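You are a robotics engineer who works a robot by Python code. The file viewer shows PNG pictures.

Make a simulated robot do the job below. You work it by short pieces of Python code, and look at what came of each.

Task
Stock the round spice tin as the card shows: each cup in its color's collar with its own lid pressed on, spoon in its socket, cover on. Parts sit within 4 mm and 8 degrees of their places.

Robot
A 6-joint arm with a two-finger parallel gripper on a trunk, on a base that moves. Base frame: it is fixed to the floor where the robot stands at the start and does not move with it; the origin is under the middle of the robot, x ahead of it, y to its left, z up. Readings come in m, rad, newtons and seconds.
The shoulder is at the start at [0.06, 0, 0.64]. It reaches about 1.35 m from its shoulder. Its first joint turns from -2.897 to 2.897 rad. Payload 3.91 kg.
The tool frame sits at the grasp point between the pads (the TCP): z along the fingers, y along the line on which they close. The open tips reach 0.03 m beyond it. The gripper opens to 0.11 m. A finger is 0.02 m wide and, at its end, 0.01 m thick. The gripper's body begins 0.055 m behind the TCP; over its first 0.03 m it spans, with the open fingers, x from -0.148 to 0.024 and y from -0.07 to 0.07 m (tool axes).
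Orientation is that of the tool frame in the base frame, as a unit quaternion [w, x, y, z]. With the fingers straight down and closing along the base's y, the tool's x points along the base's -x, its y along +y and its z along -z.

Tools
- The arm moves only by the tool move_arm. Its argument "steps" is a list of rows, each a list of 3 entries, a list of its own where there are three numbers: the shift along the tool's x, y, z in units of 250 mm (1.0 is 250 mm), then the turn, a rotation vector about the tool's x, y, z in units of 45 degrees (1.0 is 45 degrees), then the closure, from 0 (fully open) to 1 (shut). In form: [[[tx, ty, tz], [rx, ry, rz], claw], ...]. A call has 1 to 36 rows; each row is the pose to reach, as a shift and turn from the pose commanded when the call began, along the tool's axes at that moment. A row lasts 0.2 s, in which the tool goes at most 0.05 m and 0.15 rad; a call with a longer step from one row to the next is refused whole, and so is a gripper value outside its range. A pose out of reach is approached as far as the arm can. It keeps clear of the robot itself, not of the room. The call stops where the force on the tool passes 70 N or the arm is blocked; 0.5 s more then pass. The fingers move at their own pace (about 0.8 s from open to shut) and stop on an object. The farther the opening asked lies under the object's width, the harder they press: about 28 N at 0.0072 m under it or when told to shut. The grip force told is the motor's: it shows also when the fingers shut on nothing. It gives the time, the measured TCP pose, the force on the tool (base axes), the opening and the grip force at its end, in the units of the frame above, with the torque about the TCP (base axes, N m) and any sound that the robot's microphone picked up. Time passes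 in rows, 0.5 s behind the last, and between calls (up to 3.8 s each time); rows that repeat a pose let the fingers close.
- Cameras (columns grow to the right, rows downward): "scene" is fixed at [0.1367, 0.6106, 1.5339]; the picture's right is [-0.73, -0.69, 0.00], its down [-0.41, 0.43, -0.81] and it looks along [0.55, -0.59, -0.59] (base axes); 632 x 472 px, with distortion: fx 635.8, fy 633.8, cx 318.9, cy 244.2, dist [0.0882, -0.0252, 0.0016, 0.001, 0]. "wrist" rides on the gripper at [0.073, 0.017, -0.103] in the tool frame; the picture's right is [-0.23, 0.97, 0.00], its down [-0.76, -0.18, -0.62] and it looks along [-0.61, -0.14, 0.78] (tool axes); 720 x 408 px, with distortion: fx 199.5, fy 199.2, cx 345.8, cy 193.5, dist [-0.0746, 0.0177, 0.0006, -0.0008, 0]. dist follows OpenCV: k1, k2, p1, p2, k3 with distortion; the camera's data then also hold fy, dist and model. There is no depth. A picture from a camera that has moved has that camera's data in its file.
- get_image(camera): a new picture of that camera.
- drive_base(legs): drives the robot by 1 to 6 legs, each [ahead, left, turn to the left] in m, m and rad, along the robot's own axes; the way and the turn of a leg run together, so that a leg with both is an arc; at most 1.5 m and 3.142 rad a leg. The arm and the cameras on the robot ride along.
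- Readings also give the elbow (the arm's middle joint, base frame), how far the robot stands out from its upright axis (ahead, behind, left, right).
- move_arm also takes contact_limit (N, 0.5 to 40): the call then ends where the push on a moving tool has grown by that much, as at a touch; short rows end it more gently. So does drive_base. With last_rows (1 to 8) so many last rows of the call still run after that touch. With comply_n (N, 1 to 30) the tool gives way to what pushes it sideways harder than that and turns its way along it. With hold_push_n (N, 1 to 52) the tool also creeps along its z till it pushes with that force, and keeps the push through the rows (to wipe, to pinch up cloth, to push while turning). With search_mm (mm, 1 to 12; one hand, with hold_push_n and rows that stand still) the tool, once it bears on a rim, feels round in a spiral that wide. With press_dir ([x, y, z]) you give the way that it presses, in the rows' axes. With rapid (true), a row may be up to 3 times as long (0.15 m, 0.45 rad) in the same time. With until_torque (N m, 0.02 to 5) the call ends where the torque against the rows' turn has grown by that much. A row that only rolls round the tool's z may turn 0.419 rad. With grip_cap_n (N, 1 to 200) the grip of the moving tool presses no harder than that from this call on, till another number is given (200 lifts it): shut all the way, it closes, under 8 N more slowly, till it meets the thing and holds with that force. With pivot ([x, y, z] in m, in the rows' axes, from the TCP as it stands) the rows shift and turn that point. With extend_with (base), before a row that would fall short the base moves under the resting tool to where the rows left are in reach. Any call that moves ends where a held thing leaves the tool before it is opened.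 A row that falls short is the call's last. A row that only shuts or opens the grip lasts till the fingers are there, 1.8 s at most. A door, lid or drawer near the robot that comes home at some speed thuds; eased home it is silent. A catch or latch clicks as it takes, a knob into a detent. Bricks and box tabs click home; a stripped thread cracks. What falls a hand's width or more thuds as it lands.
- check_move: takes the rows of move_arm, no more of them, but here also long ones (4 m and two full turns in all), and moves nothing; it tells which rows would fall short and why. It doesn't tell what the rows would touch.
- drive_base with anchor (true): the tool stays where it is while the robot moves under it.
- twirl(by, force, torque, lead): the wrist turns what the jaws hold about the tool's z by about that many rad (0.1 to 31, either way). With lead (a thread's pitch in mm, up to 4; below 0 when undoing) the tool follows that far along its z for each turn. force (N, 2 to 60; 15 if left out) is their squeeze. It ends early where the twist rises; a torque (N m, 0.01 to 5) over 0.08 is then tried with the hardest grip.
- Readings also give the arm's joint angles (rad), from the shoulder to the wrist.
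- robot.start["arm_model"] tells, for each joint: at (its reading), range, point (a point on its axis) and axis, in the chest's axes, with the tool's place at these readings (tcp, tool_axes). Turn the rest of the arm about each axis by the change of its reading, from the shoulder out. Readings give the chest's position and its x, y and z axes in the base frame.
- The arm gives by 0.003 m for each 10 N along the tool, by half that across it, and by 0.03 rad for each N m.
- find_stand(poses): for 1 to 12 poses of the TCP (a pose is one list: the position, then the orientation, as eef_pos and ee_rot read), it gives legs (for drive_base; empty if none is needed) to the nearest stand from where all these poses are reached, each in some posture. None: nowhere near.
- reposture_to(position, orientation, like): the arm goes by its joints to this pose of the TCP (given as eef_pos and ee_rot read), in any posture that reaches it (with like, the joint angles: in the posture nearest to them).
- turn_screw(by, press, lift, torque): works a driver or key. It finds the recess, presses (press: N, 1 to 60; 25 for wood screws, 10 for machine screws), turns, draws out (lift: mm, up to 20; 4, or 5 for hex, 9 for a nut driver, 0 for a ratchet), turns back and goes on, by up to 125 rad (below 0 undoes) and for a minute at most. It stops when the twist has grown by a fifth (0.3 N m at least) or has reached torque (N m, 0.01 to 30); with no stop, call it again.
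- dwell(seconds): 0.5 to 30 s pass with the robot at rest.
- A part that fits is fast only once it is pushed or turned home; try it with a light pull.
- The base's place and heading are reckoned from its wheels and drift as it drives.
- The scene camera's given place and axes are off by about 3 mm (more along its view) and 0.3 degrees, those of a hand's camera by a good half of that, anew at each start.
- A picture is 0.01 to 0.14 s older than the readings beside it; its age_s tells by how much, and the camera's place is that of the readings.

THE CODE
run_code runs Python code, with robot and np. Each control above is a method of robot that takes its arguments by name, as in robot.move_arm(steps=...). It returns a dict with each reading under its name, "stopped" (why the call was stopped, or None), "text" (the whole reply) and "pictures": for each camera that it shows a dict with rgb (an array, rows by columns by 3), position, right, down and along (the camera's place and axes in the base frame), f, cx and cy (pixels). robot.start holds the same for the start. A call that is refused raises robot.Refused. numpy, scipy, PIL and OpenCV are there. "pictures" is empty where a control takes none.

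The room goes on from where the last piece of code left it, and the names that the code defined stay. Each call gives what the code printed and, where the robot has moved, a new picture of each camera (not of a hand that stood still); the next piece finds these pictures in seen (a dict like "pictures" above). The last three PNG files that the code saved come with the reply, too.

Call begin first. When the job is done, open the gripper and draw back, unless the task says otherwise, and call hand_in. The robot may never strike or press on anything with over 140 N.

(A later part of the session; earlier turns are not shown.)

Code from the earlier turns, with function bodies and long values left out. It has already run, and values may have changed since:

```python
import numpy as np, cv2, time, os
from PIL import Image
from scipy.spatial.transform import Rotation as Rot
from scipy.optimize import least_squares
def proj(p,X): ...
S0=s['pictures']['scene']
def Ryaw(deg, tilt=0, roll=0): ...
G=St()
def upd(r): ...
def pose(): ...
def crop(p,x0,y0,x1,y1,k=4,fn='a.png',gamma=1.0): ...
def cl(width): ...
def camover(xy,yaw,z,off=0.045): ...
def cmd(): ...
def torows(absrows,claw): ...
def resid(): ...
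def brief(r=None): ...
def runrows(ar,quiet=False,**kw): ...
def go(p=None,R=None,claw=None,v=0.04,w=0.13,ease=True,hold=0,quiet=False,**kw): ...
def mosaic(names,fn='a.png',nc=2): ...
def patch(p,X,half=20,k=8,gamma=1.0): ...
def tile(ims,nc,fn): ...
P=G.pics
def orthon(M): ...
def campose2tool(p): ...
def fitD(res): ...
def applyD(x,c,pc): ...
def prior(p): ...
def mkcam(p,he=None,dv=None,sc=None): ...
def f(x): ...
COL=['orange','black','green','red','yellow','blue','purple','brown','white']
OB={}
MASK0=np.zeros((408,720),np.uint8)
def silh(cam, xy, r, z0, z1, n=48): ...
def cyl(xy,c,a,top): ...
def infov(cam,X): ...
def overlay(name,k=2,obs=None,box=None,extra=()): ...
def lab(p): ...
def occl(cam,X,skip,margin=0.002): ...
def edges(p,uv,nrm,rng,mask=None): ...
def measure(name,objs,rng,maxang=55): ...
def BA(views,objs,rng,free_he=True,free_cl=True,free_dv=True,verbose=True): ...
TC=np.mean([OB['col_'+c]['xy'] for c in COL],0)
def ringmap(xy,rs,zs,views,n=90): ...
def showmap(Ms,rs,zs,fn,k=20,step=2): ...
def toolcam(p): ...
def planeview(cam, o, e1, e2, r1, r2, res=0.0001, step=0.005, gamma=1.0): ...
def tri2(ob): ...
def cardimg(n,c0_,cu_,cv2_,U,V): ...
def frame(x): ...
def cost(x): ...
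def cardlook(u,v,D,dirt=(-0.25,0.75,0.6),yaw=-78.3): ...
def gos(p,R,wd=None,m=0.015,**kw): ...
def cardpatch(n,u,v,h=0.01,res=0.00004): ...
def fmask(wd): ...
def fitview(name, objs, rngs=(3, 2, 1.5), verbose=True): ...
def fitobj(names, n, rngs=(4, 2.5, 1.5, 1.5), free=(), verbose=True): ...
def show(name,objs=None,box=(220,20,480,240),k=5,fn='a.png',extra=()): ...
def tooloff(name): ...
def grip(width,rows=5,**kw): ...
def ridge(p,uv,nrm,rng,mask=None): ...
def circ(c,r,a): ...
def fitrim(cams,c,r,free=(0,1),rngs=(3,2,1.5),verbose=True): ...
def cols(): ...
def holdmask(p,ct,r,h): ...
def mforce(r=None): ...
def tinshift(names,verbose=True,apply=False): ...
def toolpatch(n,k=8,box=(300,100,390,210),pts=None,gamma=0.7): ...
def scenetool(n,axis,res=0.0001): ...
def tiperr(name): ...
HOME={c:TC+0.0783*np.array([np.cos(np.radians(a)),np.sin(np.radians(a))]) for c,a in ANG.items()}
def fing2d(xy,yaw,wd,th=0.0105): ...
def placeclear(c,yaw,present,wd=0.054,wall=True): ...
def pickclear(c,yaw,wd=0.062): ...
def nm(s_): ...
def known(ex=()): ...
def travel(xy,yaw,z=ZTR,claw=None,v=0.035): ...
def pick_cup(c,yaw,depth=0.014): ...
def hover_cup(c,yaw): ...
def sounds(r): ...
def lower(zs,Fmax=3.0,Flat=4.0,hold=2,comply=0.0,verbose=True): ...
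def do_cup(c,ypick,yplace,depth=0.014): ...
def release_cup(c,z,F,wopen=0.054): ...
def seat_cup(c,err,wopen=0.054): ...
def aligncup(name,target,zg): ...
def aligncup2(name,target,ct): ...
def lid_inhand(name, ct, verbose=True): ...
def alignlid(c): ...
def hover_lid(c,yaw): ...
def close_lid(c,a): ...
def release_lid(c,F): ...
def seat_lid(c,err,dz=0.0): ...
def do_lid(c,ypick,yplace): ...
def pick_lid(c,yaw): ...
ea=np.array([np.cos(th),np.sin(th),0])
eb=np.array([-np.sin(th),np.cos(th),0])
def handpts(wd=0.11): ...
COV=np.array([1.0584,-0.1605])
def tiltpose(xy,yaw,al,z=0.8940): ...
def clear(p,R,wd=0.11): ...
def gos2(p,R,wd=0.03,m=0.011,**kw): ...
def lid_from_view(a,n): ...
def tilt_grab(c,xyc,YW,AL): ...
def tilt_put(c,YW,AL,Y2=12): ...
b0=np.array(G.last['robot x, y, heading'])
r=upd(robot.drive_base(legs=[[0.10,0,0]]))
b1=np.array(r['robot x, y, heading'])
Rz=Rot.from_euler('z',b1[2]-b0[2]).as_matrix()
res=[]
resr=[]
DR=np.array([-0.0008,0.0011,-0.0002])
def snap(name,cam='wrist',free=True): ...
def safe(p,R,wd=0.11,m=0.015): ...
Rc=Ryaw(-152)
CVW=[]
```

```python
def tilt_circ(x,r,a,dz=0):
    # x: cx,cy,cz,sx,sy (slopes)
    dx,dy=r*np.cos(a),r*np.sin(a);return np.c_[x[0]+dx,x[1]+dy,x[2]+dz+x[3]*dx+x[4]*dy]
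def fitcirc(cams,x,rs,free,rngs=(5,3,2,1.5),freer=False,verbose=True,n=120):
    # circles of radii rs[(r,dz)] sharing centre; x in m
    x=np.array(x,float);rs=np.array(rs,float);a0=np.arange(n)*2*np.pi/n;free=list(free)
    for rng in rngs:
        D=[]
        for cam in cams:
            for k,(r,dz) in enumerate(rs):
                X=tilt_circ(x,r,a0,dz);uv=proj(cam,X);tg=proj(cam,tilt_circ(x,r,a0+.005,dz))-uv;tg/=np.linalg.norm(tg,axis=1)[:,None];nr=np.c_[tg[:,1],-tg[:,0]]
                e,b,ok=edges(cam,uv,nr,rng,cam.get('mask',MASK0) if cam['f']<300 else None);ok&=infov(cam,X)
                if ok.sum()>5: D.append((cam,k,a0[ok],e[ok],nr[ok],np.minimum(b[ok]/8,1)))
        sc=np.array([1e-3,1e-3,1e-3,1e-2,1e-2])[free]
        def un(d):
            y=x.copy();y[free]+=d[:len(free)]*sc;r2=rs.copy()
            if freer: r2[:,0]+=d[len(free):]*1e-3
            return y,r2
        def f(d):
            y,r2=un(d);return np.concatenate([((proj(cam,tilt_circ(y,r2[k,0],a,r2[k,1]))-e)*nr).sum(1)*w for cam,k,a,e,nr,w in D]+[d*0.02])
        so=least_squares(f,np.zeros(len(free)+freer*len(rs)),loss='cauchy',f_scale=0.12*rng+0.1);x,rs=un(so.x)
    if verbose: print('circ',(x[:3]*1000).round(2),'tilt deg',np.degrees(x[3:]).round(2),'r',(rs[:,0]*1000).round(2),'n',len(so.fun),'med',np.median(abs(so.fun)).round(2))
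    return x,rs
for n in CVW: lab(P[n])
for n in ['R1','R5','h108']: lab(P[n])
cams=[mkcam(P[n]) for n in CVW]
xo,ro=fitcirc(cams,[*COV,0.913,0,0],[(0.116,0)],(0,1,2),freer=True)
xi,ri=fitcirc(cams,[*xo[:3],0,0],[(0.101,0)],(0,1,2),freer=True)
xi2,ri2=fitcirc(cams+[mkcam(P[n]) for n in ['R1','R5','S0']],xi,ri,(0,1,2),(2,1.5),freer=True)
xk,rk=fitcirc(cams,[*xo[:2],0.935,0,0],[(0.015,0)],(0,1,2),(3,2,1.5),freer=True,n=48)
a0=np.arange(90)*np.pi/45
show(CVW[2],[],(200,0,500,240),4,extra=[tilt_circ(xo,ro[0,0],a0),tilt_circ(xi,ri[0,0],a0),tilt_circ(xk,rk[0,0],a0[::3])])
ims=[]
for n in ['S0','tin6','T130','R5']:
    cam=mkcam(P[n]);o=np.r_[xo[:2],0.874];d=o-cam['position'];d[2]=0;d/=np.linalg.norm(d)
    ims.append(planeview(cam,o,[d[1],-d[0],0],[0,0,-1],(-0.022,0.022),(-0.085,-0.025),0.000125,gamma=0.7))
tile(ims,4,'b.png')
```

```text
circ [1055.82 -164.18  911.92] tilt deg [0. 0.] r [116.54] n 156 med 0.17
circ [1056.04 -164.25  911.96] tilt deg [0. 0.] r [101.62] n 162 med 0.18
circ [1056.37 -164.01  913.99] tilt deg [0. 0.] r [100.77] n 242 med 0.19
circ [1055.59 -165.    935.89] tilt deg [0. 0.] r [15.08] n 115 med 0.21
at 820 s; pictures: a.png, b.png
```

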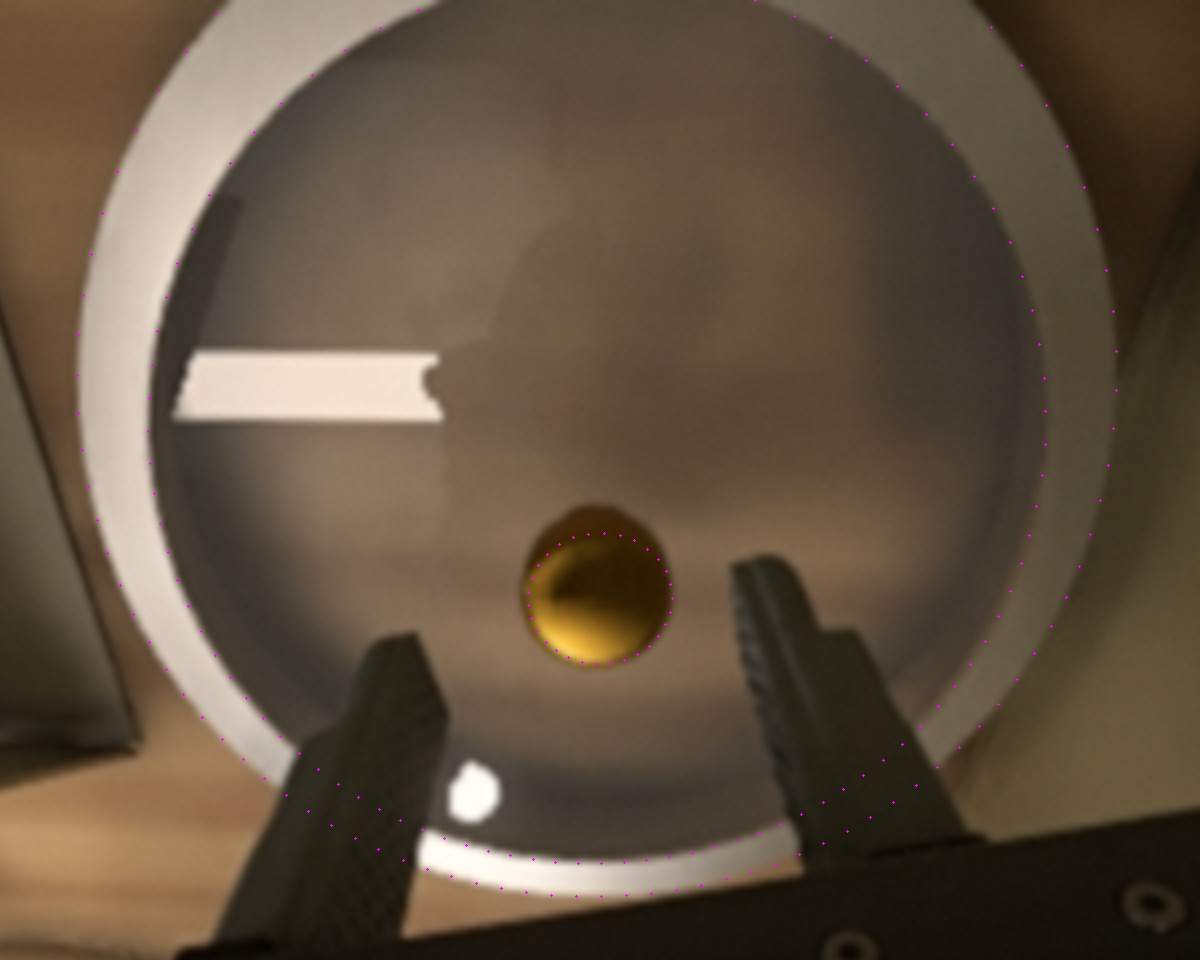

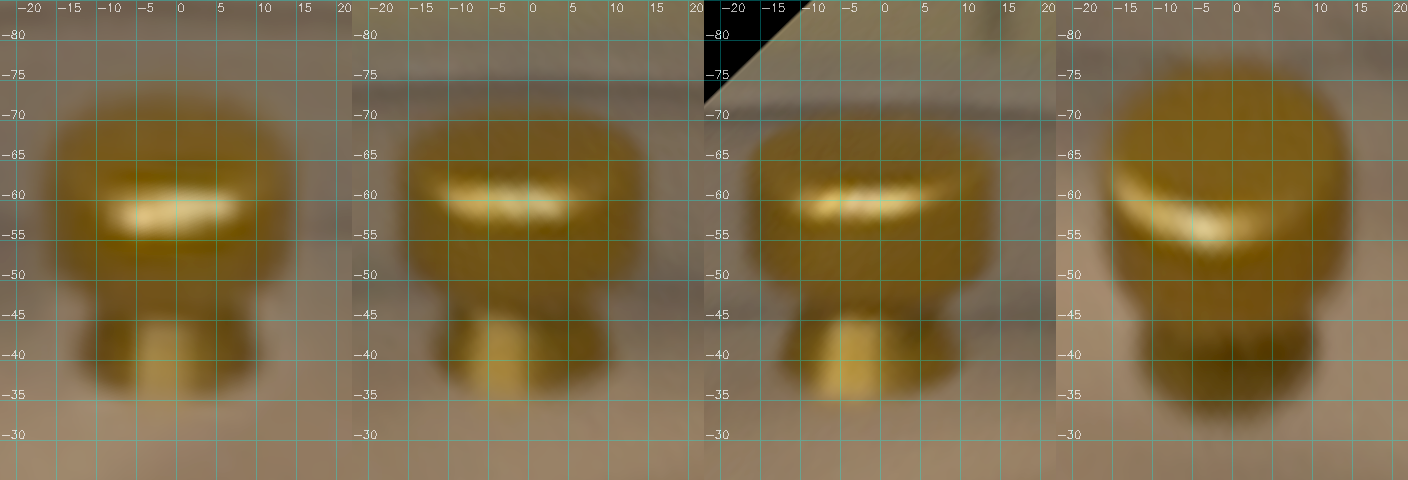

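```python
COV=(xo[:2]+xi[:2])/2;RS=[(0.1161,0),(0.1012,0)]
xs,RS_=fitcirc(cams,[*COV,0.913,0,0],RS,(0,1),(2,1.5),freer=True);RS=RS_.tolist()
def covpose(name,x0,free=(0,1,2,3,4)):
    p=P[name];lab(p);cam=mkcam(p);x,_=fitcirc([cam],x0,RS,free,(5,3,2,1.5));t,R=cam['tool']
    n=np.array([-x[3],-x[4],1]);n/=np.linalg.norm(n)
    ct=R.T@(x[:3]-t);nt=R.T@n;print('  in tool',(ct*1000).round(2),'normal deg',np.degrees(nt[:2]).round(2));return x,ct,nt
gos(np.r_[COV,0.965]-Rc@[0,0.0004,0],Rc,v=0.01,hold=1,quiet=True)
gos(np.r_[COV,0.9425]-Rc@[0,0.0004,0],Rc,v=0.008,hold=2)
a=nm('V');snap(a);x,ct,nt=covpose(a,[*COV,0.913,0,0]);x,ct,nt=covpose(a,[*COV,0.913,0,0],(0,1))
d=np.array([ct[0],ct[1]-0.0004,0]);assert np.linalg.norm(d)<0.003
if np.linalg.norm(d)>0.0008: go(G.cmd[0]+Rc@d*0.7,hold=1,quiet=True)
grip(0.036,3,quiet=True);r=grip(0.02,5)
G.zpick=G.cmd[0][2]
go(G.cmd[0]+[0,0,0.006],v=0.003,hold=2)
go(G.cmd[0]+[0,0,0.010],v=0.005,hold=3)
a=nm('V');snap(a);x,ct,nt=covpose(a,[*COV,0.929,0,0])
show(a,[],(170,0,530,240),4,extra=[tilt_circ(x,RS[0][0],a0),tilt_circ(x,RS[1][0],a0)])
```

```text
circ [1056.09 -164.12  913.  ] tilt deg [0. 0.] r [115.99 101.19] n 319 med 0.22
t 823.1 p [1.0568, -0.1646, 0.9431] rpy [  -0.2    0.2 -152.1] res [ 1.06 -0.74  0.6   0.25 -0.06 -0.09] F [1.0, 0.2, -0.5] T [0.0, 0.04, 0.0] w 0.0555 gf 0.0  ['mean force: [-0.03, 0.33, -0.31]']
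circ [1056.22 -163.9   913.83] tilt deg [-0.52 -0.13] r [115.99 101.19] n 85 med 0.18
  in tool [ 0.32  0.63 28.98] normal deg [ 0.68 -0.07]
circ [1055.12 -163.38  913.  ] tilt deg [0. 0.] r [115.99 101.19] n 64 med 0.09
  in tool [-0.41 -0.35 29.81] normal deg [ 0.17 -0.2 ]
t 826.2 p [1.0559, -0.1645, 0.9433] rpy [   0.1    0.1 -152.1] res [ 0.66 -0.96  0.8  -0.08 -0.14 -0.12] F [-0.3, 0.4, 0.1] T [-0.06, -0.02, -0.01] w 0.0312 gf 28.2  ['mean force: [0.0, -0.75, 0.1]']
t 827.3 p [1.0548, -0.165, 0.9482] rpy [   0.1    0.1 -152.1] res [-0.44 -1.46 -0.3  -0.08 -0.14 -0.12] F [-0.5, -0.6, -5.1] T [-0.01, 0.02, -0.05] w 0.0312 gf 27.9  ['mean force: [0.04, 0.24, -3.98]']
t 828.6 p [1.0546, -0.1646, 0.9596] rpy [   0.1    0.1 -152.1] res [-0.64 -1.06  1.1  -0.08 -0.14 -0.12] F [0.0, -0.4, -3.8] T [0.0, 0.0, 0.02] w 0.0312 gf 28.3  ['mean force: [0.1, -0.03, -3.84]']
circ [1056.03 -163.14  929.8 ] tilt deg [-0.43 -0.  ] r [115.99 101.19] n 85 med 0.12
  in tool [ 0.9   0.28 29.1 ] normal deg [0.52 0.31]
at 829 s; pictures: scene, wrist, a.png
```

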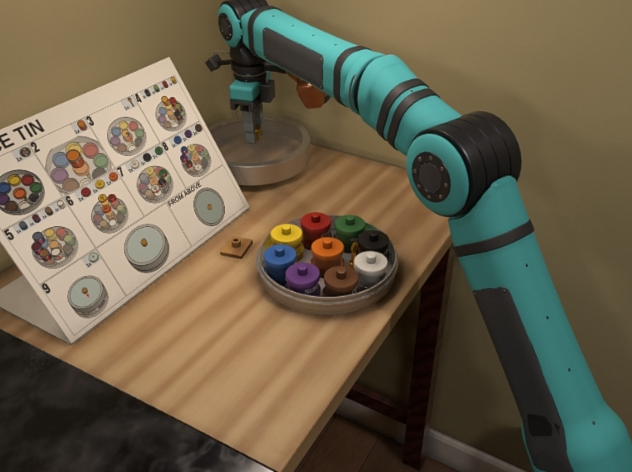

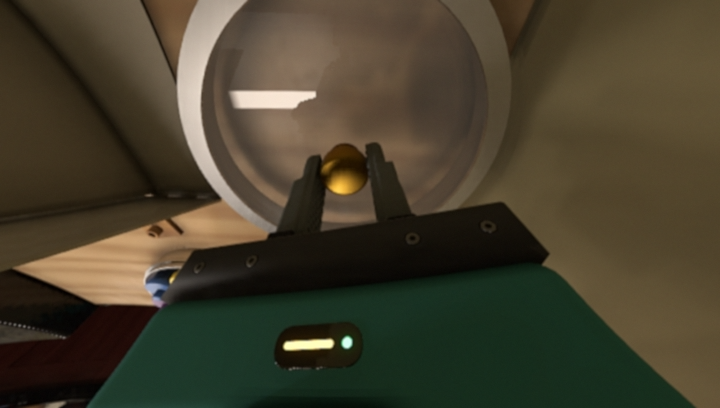

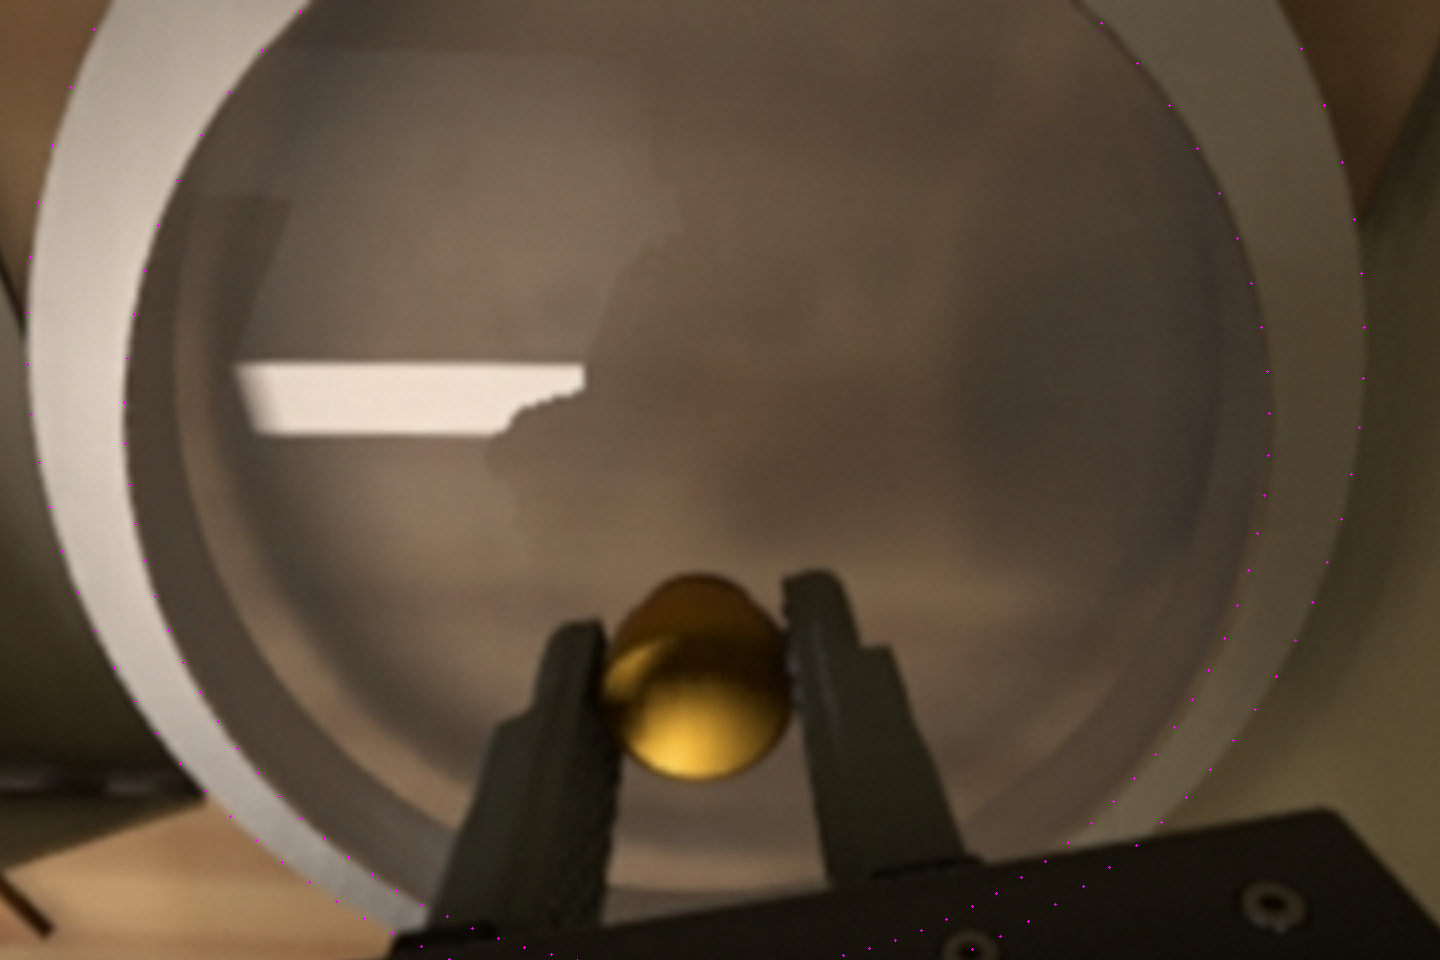

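```python
go(np.r_[COV-0.01*ea[:2],1.02],v=0.012,quiet=True)
gos(np.r_[COV-0.23*ea[:2]+0.005*eb[:2],1.025],Rc,v=0.018,hold=1)
a=nm('V');snap(a);t,R=mkcam(P[a])['tool'];x,ct,nt=covpose(a,[*(t+R@[0,0.0004,0.0295]),0,0])
gos(np.r_[TC,1.022]-Rc@[0.0002,0.0004,0],Rc,v=0.018,hold=2)
a=nm('V');snap(a);t,R=mkcam(P[a])['tool'];x,ct,nt=covpose(a,[*(t+R@[0,0.0004,0.0295]),0,0])
show(a,[n for n in OB if n.startswith('lid')],(170,0,530,240),4)
```

```text
t 834.7 p [0.8279, -0.2069, 1.0249] rpy [   0.1    0.1 -152.1] res [-1.8  -0.94 -0.1  -0.08 -0.14 -0.12] F [-0.3, 0.4, -4.0] T [0.0, 0.0, 0.02] w 0.0312 gf 27.9  
circ [ 830.04 -205.87  996.2 ] tilt deg [-0.59  0.05] r [115.99 101.19] n 91 med 0.19
  in tool [ 1.08  0.57 28.97] normal deg [0.65 0.47]
t 839.9 p [0.6996, 0.0001, 1.0229] rpy [   0.2    0.2 -152.1] res [-0.14 -0.28  0.9  -0.06 -0.25 -0.12] F [-0.7, 0.9, -5.1] T [0.01, 0.0, 0.0] w 0.0312 gf 27.9  ['mean force: [0.16, -0.02, -4.01]']
circ [700.8    1.07 993.06] tilt deg [-0.92 -0.15] r [115.99 101.19] n 113 med 0.23
  in tool [ 1.31  0.5  29.02] normal deg [1.04 0.41]
at 840 s; pictures: scene, wrist, a.png
```

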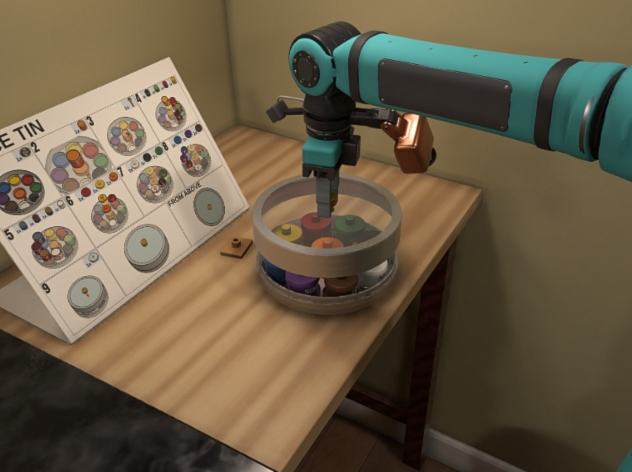

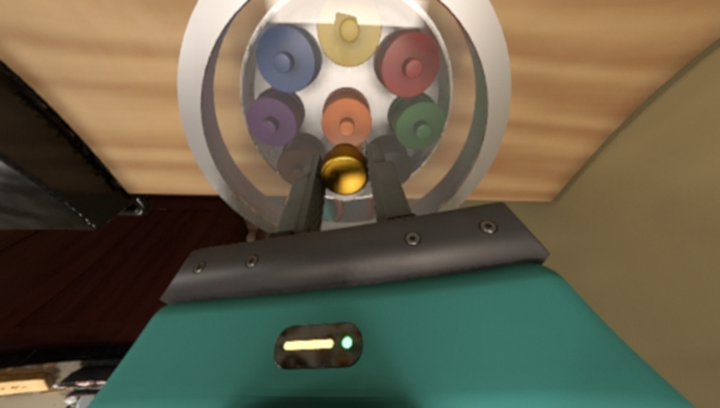

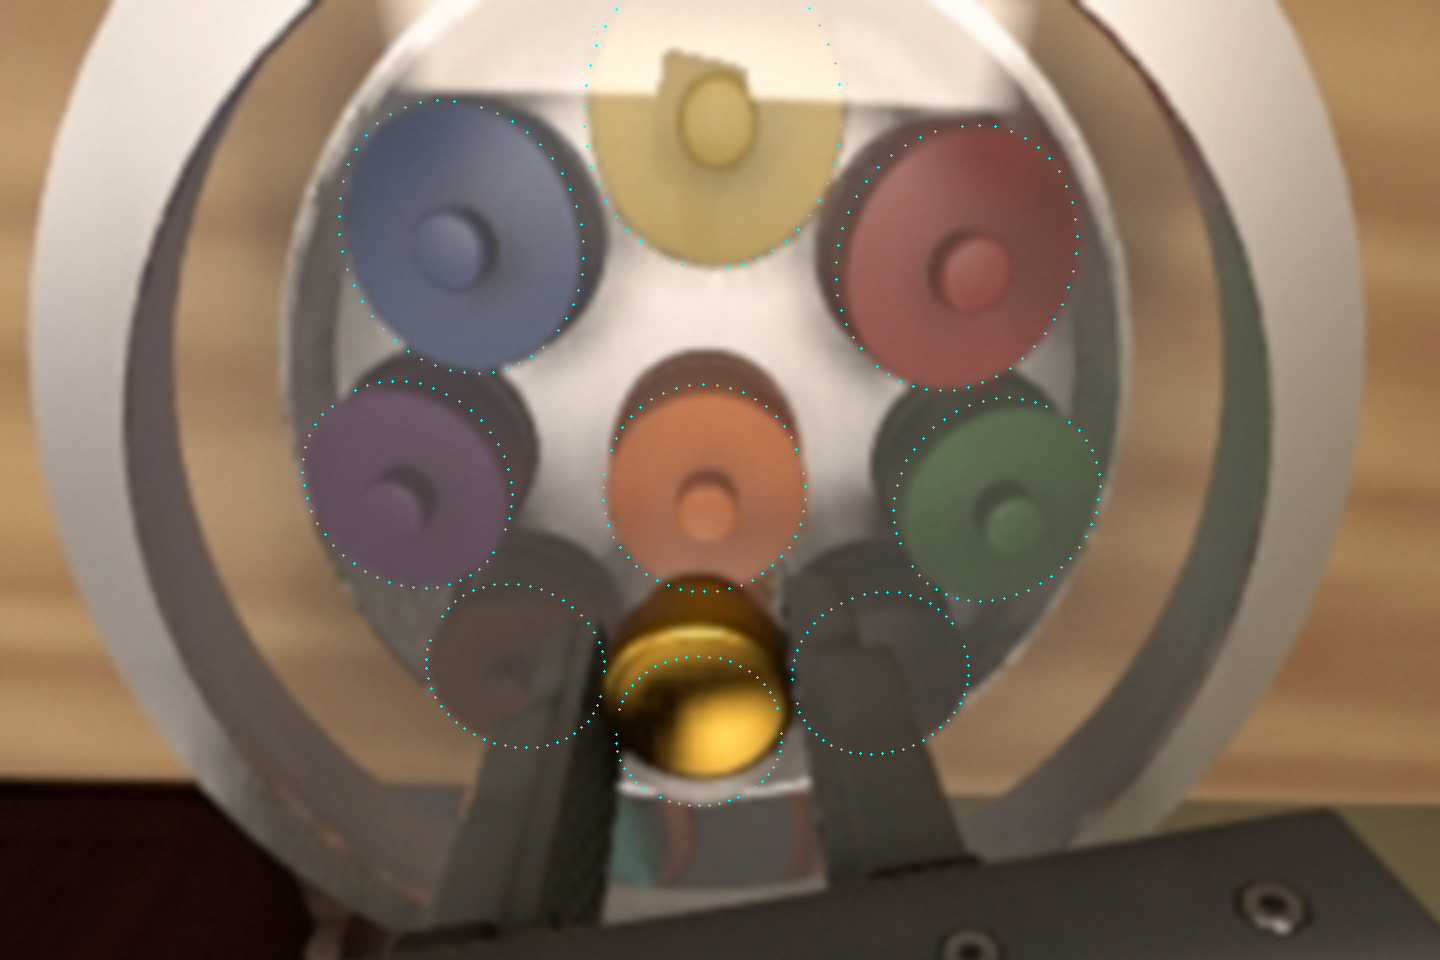

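```python
CT=np.array([0.0003,0.0004,0.0295])
def aligncover():
    a=nm('V');p=snap(a);lab(p);m0=p['mask'].copy()
    p['mask']=holdmask(p,np.array([0,0,0.002]),0.016,0.028);fitview(a,known());p['mask']=m0
    t,R=mkcam(p)['tool'];W=t+R@CT;print('model centre',W,'err',((W[:2]-TC)*1000).round(2))
    x,_=fitcirc([mkcam(p)],[*W,0,0],RS,(0,1),(2,1.5));print('  wrist fit err',((x[:2]-TC)*1000).round(2))
    b=nm('sc');q=snap(b,'scene');lab(q);xs,_=fitcirc([mkcam(q)],[*W,0,0],RS,(0,1),(2,1.5));print('  scene fit err',((xs[:2]-TC)*1000).round(2))
    xs2,_=fitcirc([mkcam(q)],xs,RS,(0,1,3,4),(1.5,1.5))
    G.a=a;G.b=b;G.W=W
    return W[:2]-TC
go(np.r_[G.cmd[0][:2],0.99],v=0.008,hold=2)
err=aligncover()
go(G.cmd[0]-np.r_[err*0.6,0.007],v=0.004,hold=2)
err=aligncover()
show(G.b,[],(240,170,420,330),7,extra=[tilt_circ([*G.W,0,0],RS[0][0],a0),tilt_circ([*G.W,0,0],RS[1][0],a0),tilt_circ([*G.W,0,0],RS[0][0],a0,-0.0385)])
```

```text
t 841.6 p [0.6997, -0.0016, 0.9905] rpy [   0.2    0.2 -152.1] res [-0.04 -1.98  0.5  -0.06 -0.25 -0.12] F [-0.4, 0.3, -4.2] T [-0.02, -0.01, -0.02] w 0.0312 gf 28.2  ['mean force: [-0.22, 0.32, -4.53]']
V144 n 191 med 0.21 dv [ 0.41  0.   -0.31 -0.01  0.01  0.02] tool-cmd [ 0.21 -0.36  0.08] [-0.09 -0.18 -0.05]
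model centre [ 0.7005 -0.0002  0.9606] err [ 0.39 -0.37]
circ [701.04   0.05 960.58] tilt deg [0. 0.] r [115.99 101.19] n 111 med 0.38
  wrist fit err [ 0.94 -0.07]
circ [702.37  -1.13 960.58] tilt deg [0. 0.] r [115.99 101.19] n 212 med 0.15
  scene fit err [ 2.27 -1.25]
circ [702.26  -1.04 960.58] tilt deg [-0.16  0.11] r [115.99 101.19] n 215 med 0.14
t 842.7 p [0.7008, -0.0016, 0.9836] rpy [   0.2    0.2 -152.1] res [ 1.3  -2.2   0.6  -0.06 -0.25 -0.12] F [0.2, 0.5, -4.0] T [0.01, 0.01, -0.01] w 0.0312 gf 27.9  ['mean force: [-0.3, -0.33, -4.21]']
V146 n 166 med 0.25 dv [ 0.2   0.13 -0.07 -0.01  0.02  0.04] tool-cmd [0.07 0.1  0.04] [-0.04 -0.16 -0.07]
model centre [0.7001 0.0005 0.9535] err [0.01 0.35]
circ [700.63   0.81 953.54] tilt deg [0. 0.] r [115.99 101.19] n 112 med 0.4
  wrist fit err [0.53 0.69]
circ [702.3   -0.67 953.54] tilt deg [0. 0.] r [115.99 101.19] n 213 med 0.16
  scene fit err [ 2.2  -0.79]
circ [702.17  -0.55 953.54] tilt deg [-0.2   0.08] r [115.99 101.19] n 216 med 0.14
at 843 s; pictures: scene, wrist, a.png
```

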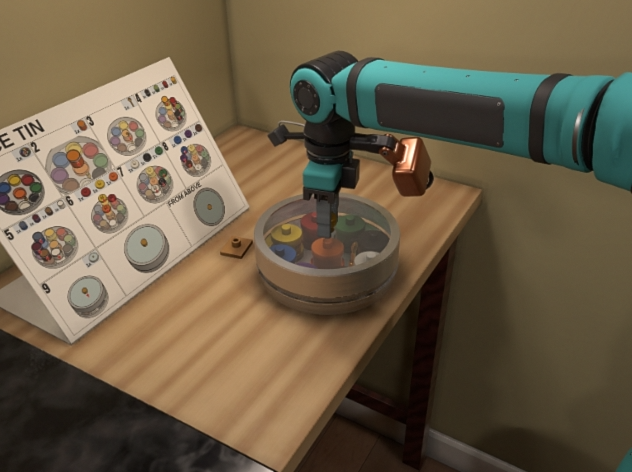

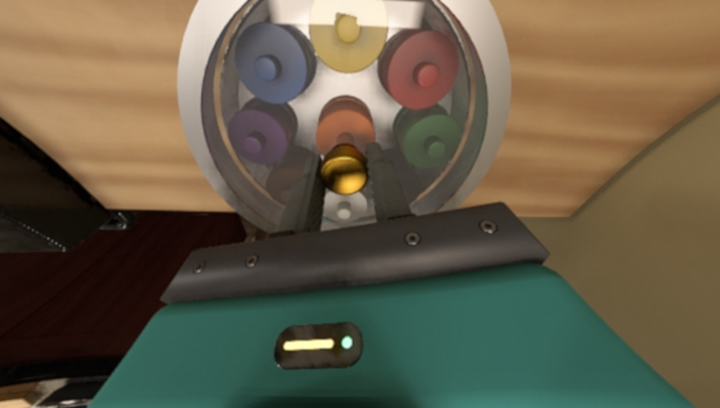

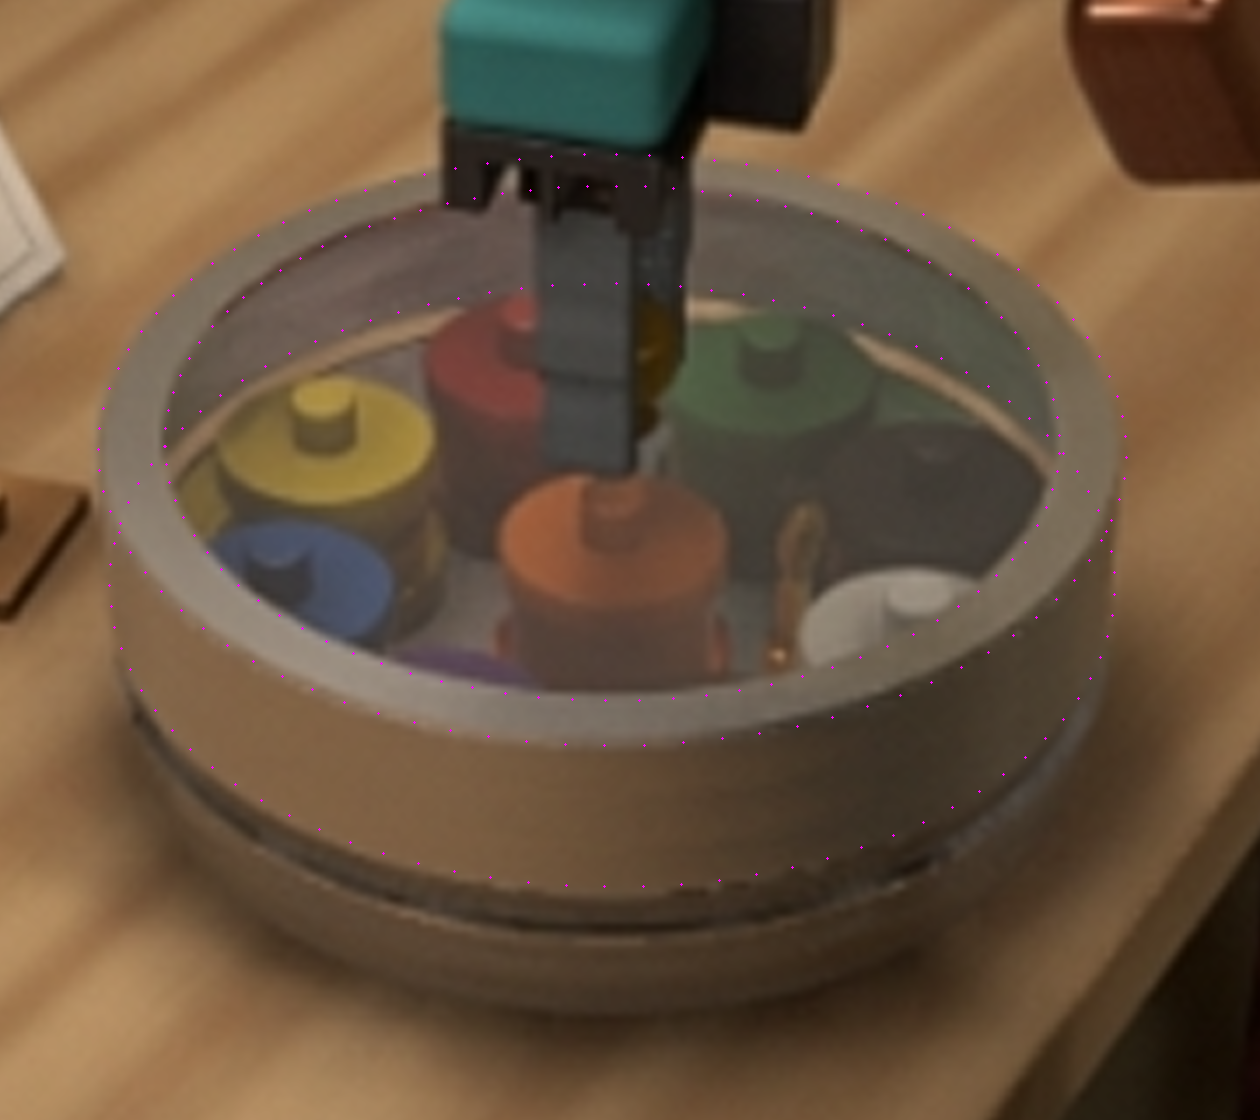

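```python
G.dxy=np.array([-0.0004,-0.0005])
z,F=lower([0.980,0.9785,0.977,0.976,0.975,0.974,0.973,0.972,0.971,0.970,0.969,0.968,0.967,0.966],2.5,5,comply=0.1)
print(z,F,G.last['eef_pos'])
b=nm('sc');q=snap(b,'scene');lab(q);xs,_=fitcirc([mkcam(q)],[*TC,G.last['eef_pos'][2]-0.028,0,0],RS,(0,1,2,3,4),(3,2,1.5))
crop(q,240,170,420,330,7,'a.png')
```

```text
z 0.9800 read 0.9804 F [ 0.01 -0.11 -4.44] T [0.01, 0.01, -0.03] w 0.0312 
  z 0.9785 read 0.9777 F [ 0.27  0.15 -3.98] T [-0.01, 0.03, 0.0] w 0.0312 
  z 0.9770 read 0.9766 F [-0.52 -0.25 -4.1 ] T [0.01, -0.01, 0.0] w 0.0312 
  z 0.9760 read 0.9767 F [-0.13  0.44 -3.95] T [0.01, -0.01, -0.02] w 0.0312 
  z 0.9750 read 0.9755 F [ 0.62 -0.31 -4.14] T [0.02, -0.01, -0.01] w 0.0312 
  z 0.9740 read 0.9739 F [-0.32  0.01 -4.43] T [-0.01, 0.0, -0.01] w 0.0312 
  z 0.9730 read 0.9739 F [-0.02 -0.03 -3.94] T [-0.02, 0.02, -0.01] w 0.0312 
  z 0.9720 read 0.9719 F [ 0.26 -0.15 -4.23] T [-0.01, 0.0, -0.01] w 0.0312 
  z 0.9710 read 0.9726 F [ 0.03 -0.07 -4.09] T [0.02, 0.05, -0.01] w 0.0312 
  z 0.9700 read 0.9725 F [ 0.26  0.17 -0.68] T [-0.01, 0.0, 0.1] w 0.0312 
  z 0.9690 read 0.9717 F [-0.66 -0.27 -0.11] T [0.0, -0.05, -0.18] w 0.0312 
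  z 0.9680 read 0.9717 F [-1.22 -0.98  3.11] T [0.19, 0.13, 0.05] w 0.0312 
0.968 [-1.22 -0.98  3.11] [0.6984, -0.0013, 0.9717]
circ [703.17  -3.51 938.9 ] tilt deg [-0.05 -0.1 ] r [115.99 101.19] n 221 med 0.11
at 851 s; pictures: scene, wrist, a.png
```

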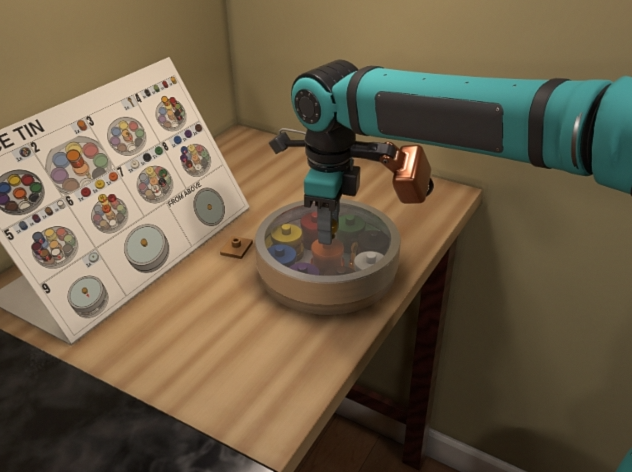

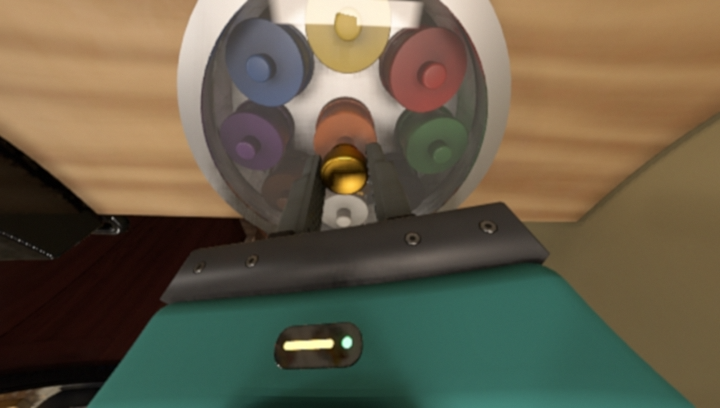

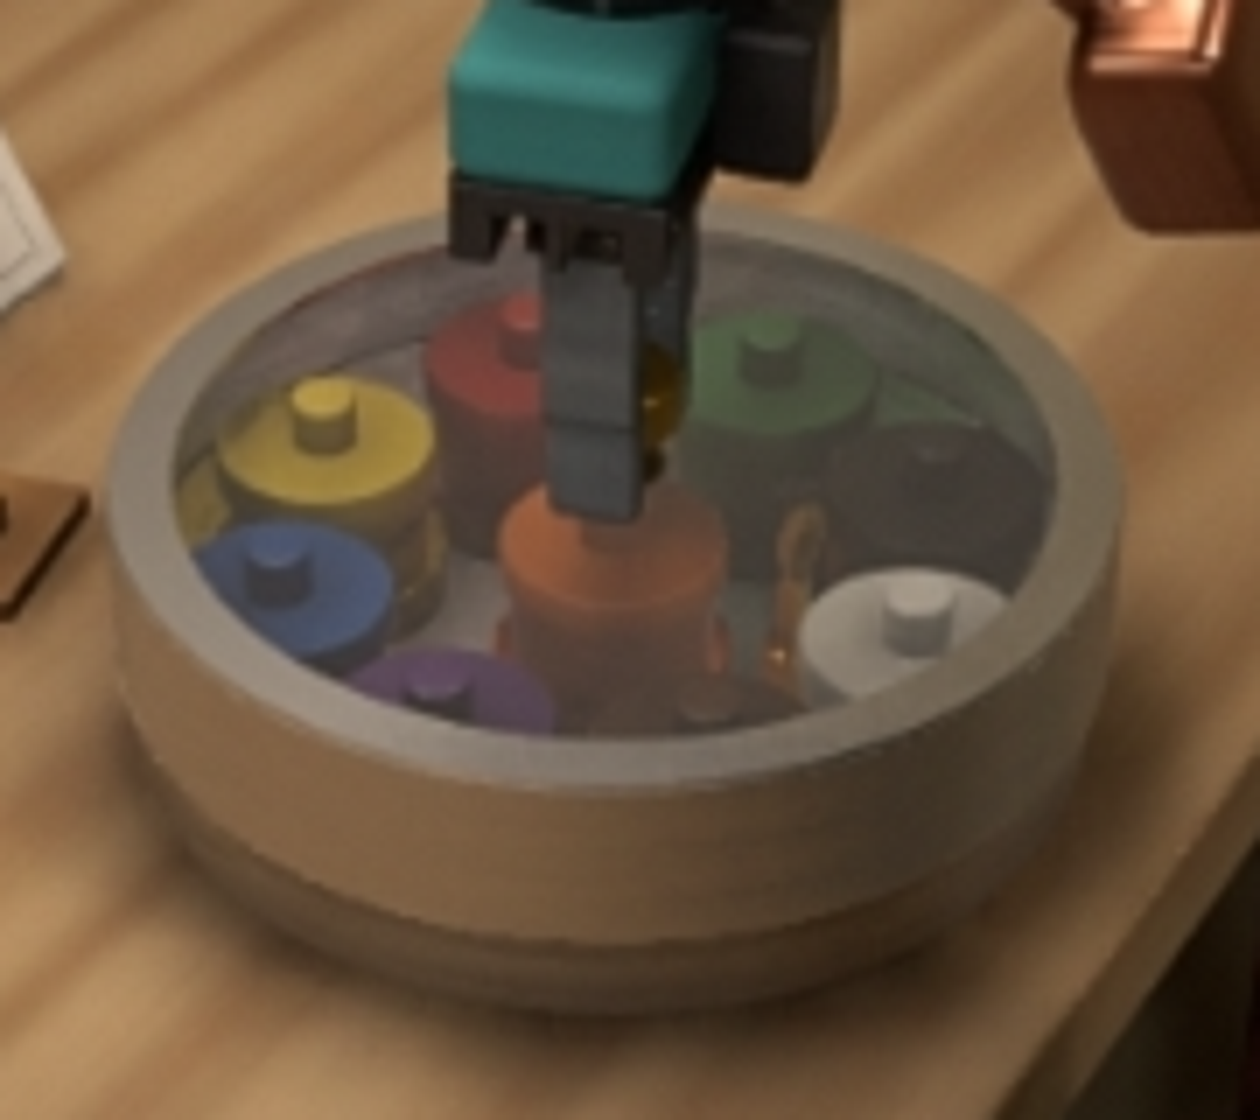

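```python
z,F=lower(G.cmd[0][2]-np.arange(1,11)*0.0013,24,6,comply=0.1)
print(G.last['text'])
```

```text
z 0.9667 read 0.9717 F [-3.39 -0.23  7.88] T [-0.04, 0.03, 0.09] w 0.0312 
  z 0.9654 read 0.9716 F [ 0.55 -0.17 11.07] T [0.04, 0.01, 0.05] w 0.0312 
  z 0.9641 read 0.9716 F [-0.25  2.   13.65] T [-0.03, -0.01, -0.1] w 0.0312 
  z 0.9628 read 0.9716 F [-1.32 -0.9  17.74] T [-0.02, 0.01, -0.03] w 0.0312 
  z 0.9615 read 0.9701 F [-1.46 -2.67 19.26] T [-0.03, 0.0, -0.03] w 0.0312 
  z 0.9602 read 0.9701 F [ 1.03 -0.89 21.06] T [0.04, 0.02, -0.05] w 0.0312 
  z 0.9589 read 0.9701 F [ 2.18 -0.25 23.21] T [0.01, 0.0, -0.07] w 0.0312 
  z 0.9576 read 0.9700 F [-1.44 -0.55 27.11] T [0.09, 0.13, -0.07] w 0.0312 
time_s: 856.9
eef_pos: [0.6988, 0.0002, 0.97]
ee_rot: [0.0, 0.971, 0.24, 0.004]
force: [-4.2, -0.6, 28.4]
mean force: [-1.44, -0.55, 27.11]
wrist_torque: [0.09, 0.13, -0.07]
grip_width: 0.0312
grip_force: 28.0
joint angles: [0.002, -0.094, 0.0, 1.855, 0.002, 1.372, 2.653]
elbow: [0.1505, 0.0015, 1.2344]
joints allow a turn about the tool's z of: [0.349, -5.585]
robot x, y, heading: [0.0971, -0.0016, 0.0]
stands out: [0.696, 0.305, 0.305, 0.305]
chest position: [0.1596, 0.0007, 0.6397]
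chest axes: [[1.0, -0.0001, -0.0008], [0.0001, 1.0, 0.0], [0.0008, 0.0, 1.0]]
at 857 s; pictures: scene, wrist
```

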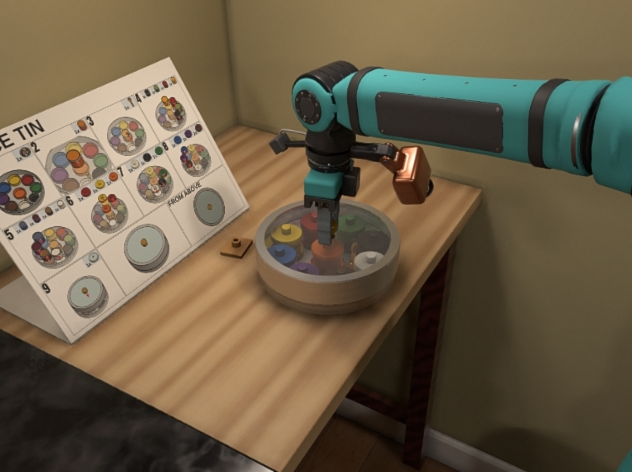

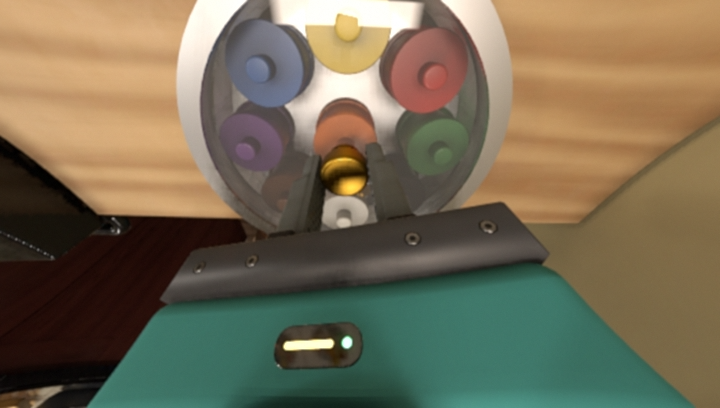

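```python
G.dxy=np.zeros(2)
go(np.r_[G.cmd[0][:2],0.9685],v=0.004,hold=2)
grip(0.055,5)
go(np.r_[G.cmd[0][:2],1.03],v=0.01,hold=1)
FV=[]
for yaw in [-150,-70,10,90]:
    gos(*camover(TC,yaw,1.045,0.03),hold=1,quiet=True,claw=0.0);a=nm('F');p=snap(a);lab(p);FV.append(a);fitview(a,known())
gos([0.60,-0.10,1.16],Ryaw(20),quiet=True)
b=nm('sc');q=snap(b,'scene');lab(q)
xf,_=fitcirc([mkcam(P[n]) for n in FV]+[mkcam(q)],[*TC,0.9415,0,0],RS,(0,1,2,3,4),(3,2,1.5));print('cover off mm',((xf[:2]-TC)*1000).round(2))
for c in COL:
    n='lid_'+c;xy=fitobj(FV,n,(2,1.5),verbose=False);print(c,((xy-HOME[c])*1000).round(2))
Image.fromarray(np.vstack([np.hstack([cv2.resize(P[n]['rgb'][0:220,200:500],None,fx=2.4,fy=2.4,interpolation=cv2.INTER_CUBIC) for n in FV[i:i+2]]) for i in (0,2)])).save('a.png')
crop(q,210,170,420,330,6,'b.png')
d=np.abs(q['rgb'].astype(int)-S0['rgb'].astype(int)).max(2);Image.fromarray(np.clip(d*4,0,255).astype(np.uint8)).resize((1264,944)).save('c.png')
```

```text
t 858.4 p [0.6987, 0.0003, 0.97] rpy [   0.2    0.2 -152.2] res [-0.08  0.49  1.5  -0.06 -0.25 -0.23] F [1.2, 0.3, 1.2] T [0.21, 0.1, -0.06] w 0.0312 gf 28.1  ['mean force: [0.85, 0.26, 1.34]']
t 860.6 p [0.6989, -0.0006, 0.9699] rpy [   0.1    0.1 -152.1] res [ 0.12 -0.41  1.4  -0.08 -0.14 -0.09] F [-0.1, -0.3, 0.3] T [-0.01, 0.02, -0.04] w 0.055 gf 0.0  ['mean force: [-0.11, -0.16, -0.09]']
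t 863.0 p [0.6992, -0.0015, 1.0307] rpy [   0.1    0.1 -152.1] res [ 0.42 -1.31  0.7  -0.08 -0.14 -0.09] F [-0.4, -0.3, 0.9] T [0.05, -0.01, 0.02] w 0.055 gf 0.1  
F149 n 248 med 0.19 dv [-0.17 -0.09  0.1  -0.01  0.01  0.03] tool-cmd [-0.32  0.46  0.14] [-0.01 -0.   -0.09]
F150 n 280 med 0.18 dv [-0.37 -0.3   0.11 -0.04  0.03  0.01] tool-cmd [-1.16 -0.31  0.43] [ 0.08  0.14 -0.13]
F151 n 261 med 0.15 dv [ 0.23 -0.24  0.05 -0.01 -0.02  0.02] tool-cmd [-0.16  0.19  0.36] [-0.24  0.13  0.07]
F152 n 243 med 0.18 dv [-0.39 -0.6   0.36 -0.03  0.03 -0.01] tool-cmd [-0.55 -0.81  0.45] [-0.2   0.06  0.11]
circ [699.55   0.31 941.91] tilt deg [-0.37  0.26] r [115.99 101.19] n 836 med 0.17
cover off mm [-0.55  0.19]
orange [-0.07 -0.04]
black [0.1  0.41]
green [-0.04  0.37]
red [-0.6  -0.19]
yellow [0.74 0.37]
blue [ 0.17 -0.48]
purple [ 0.58 -2.62]
brown [-0.77  0.9 ]
white [-0.23 -0.4 ]
at 878 s; pictures: scene, wrist, a.png, b.png, c.png
```

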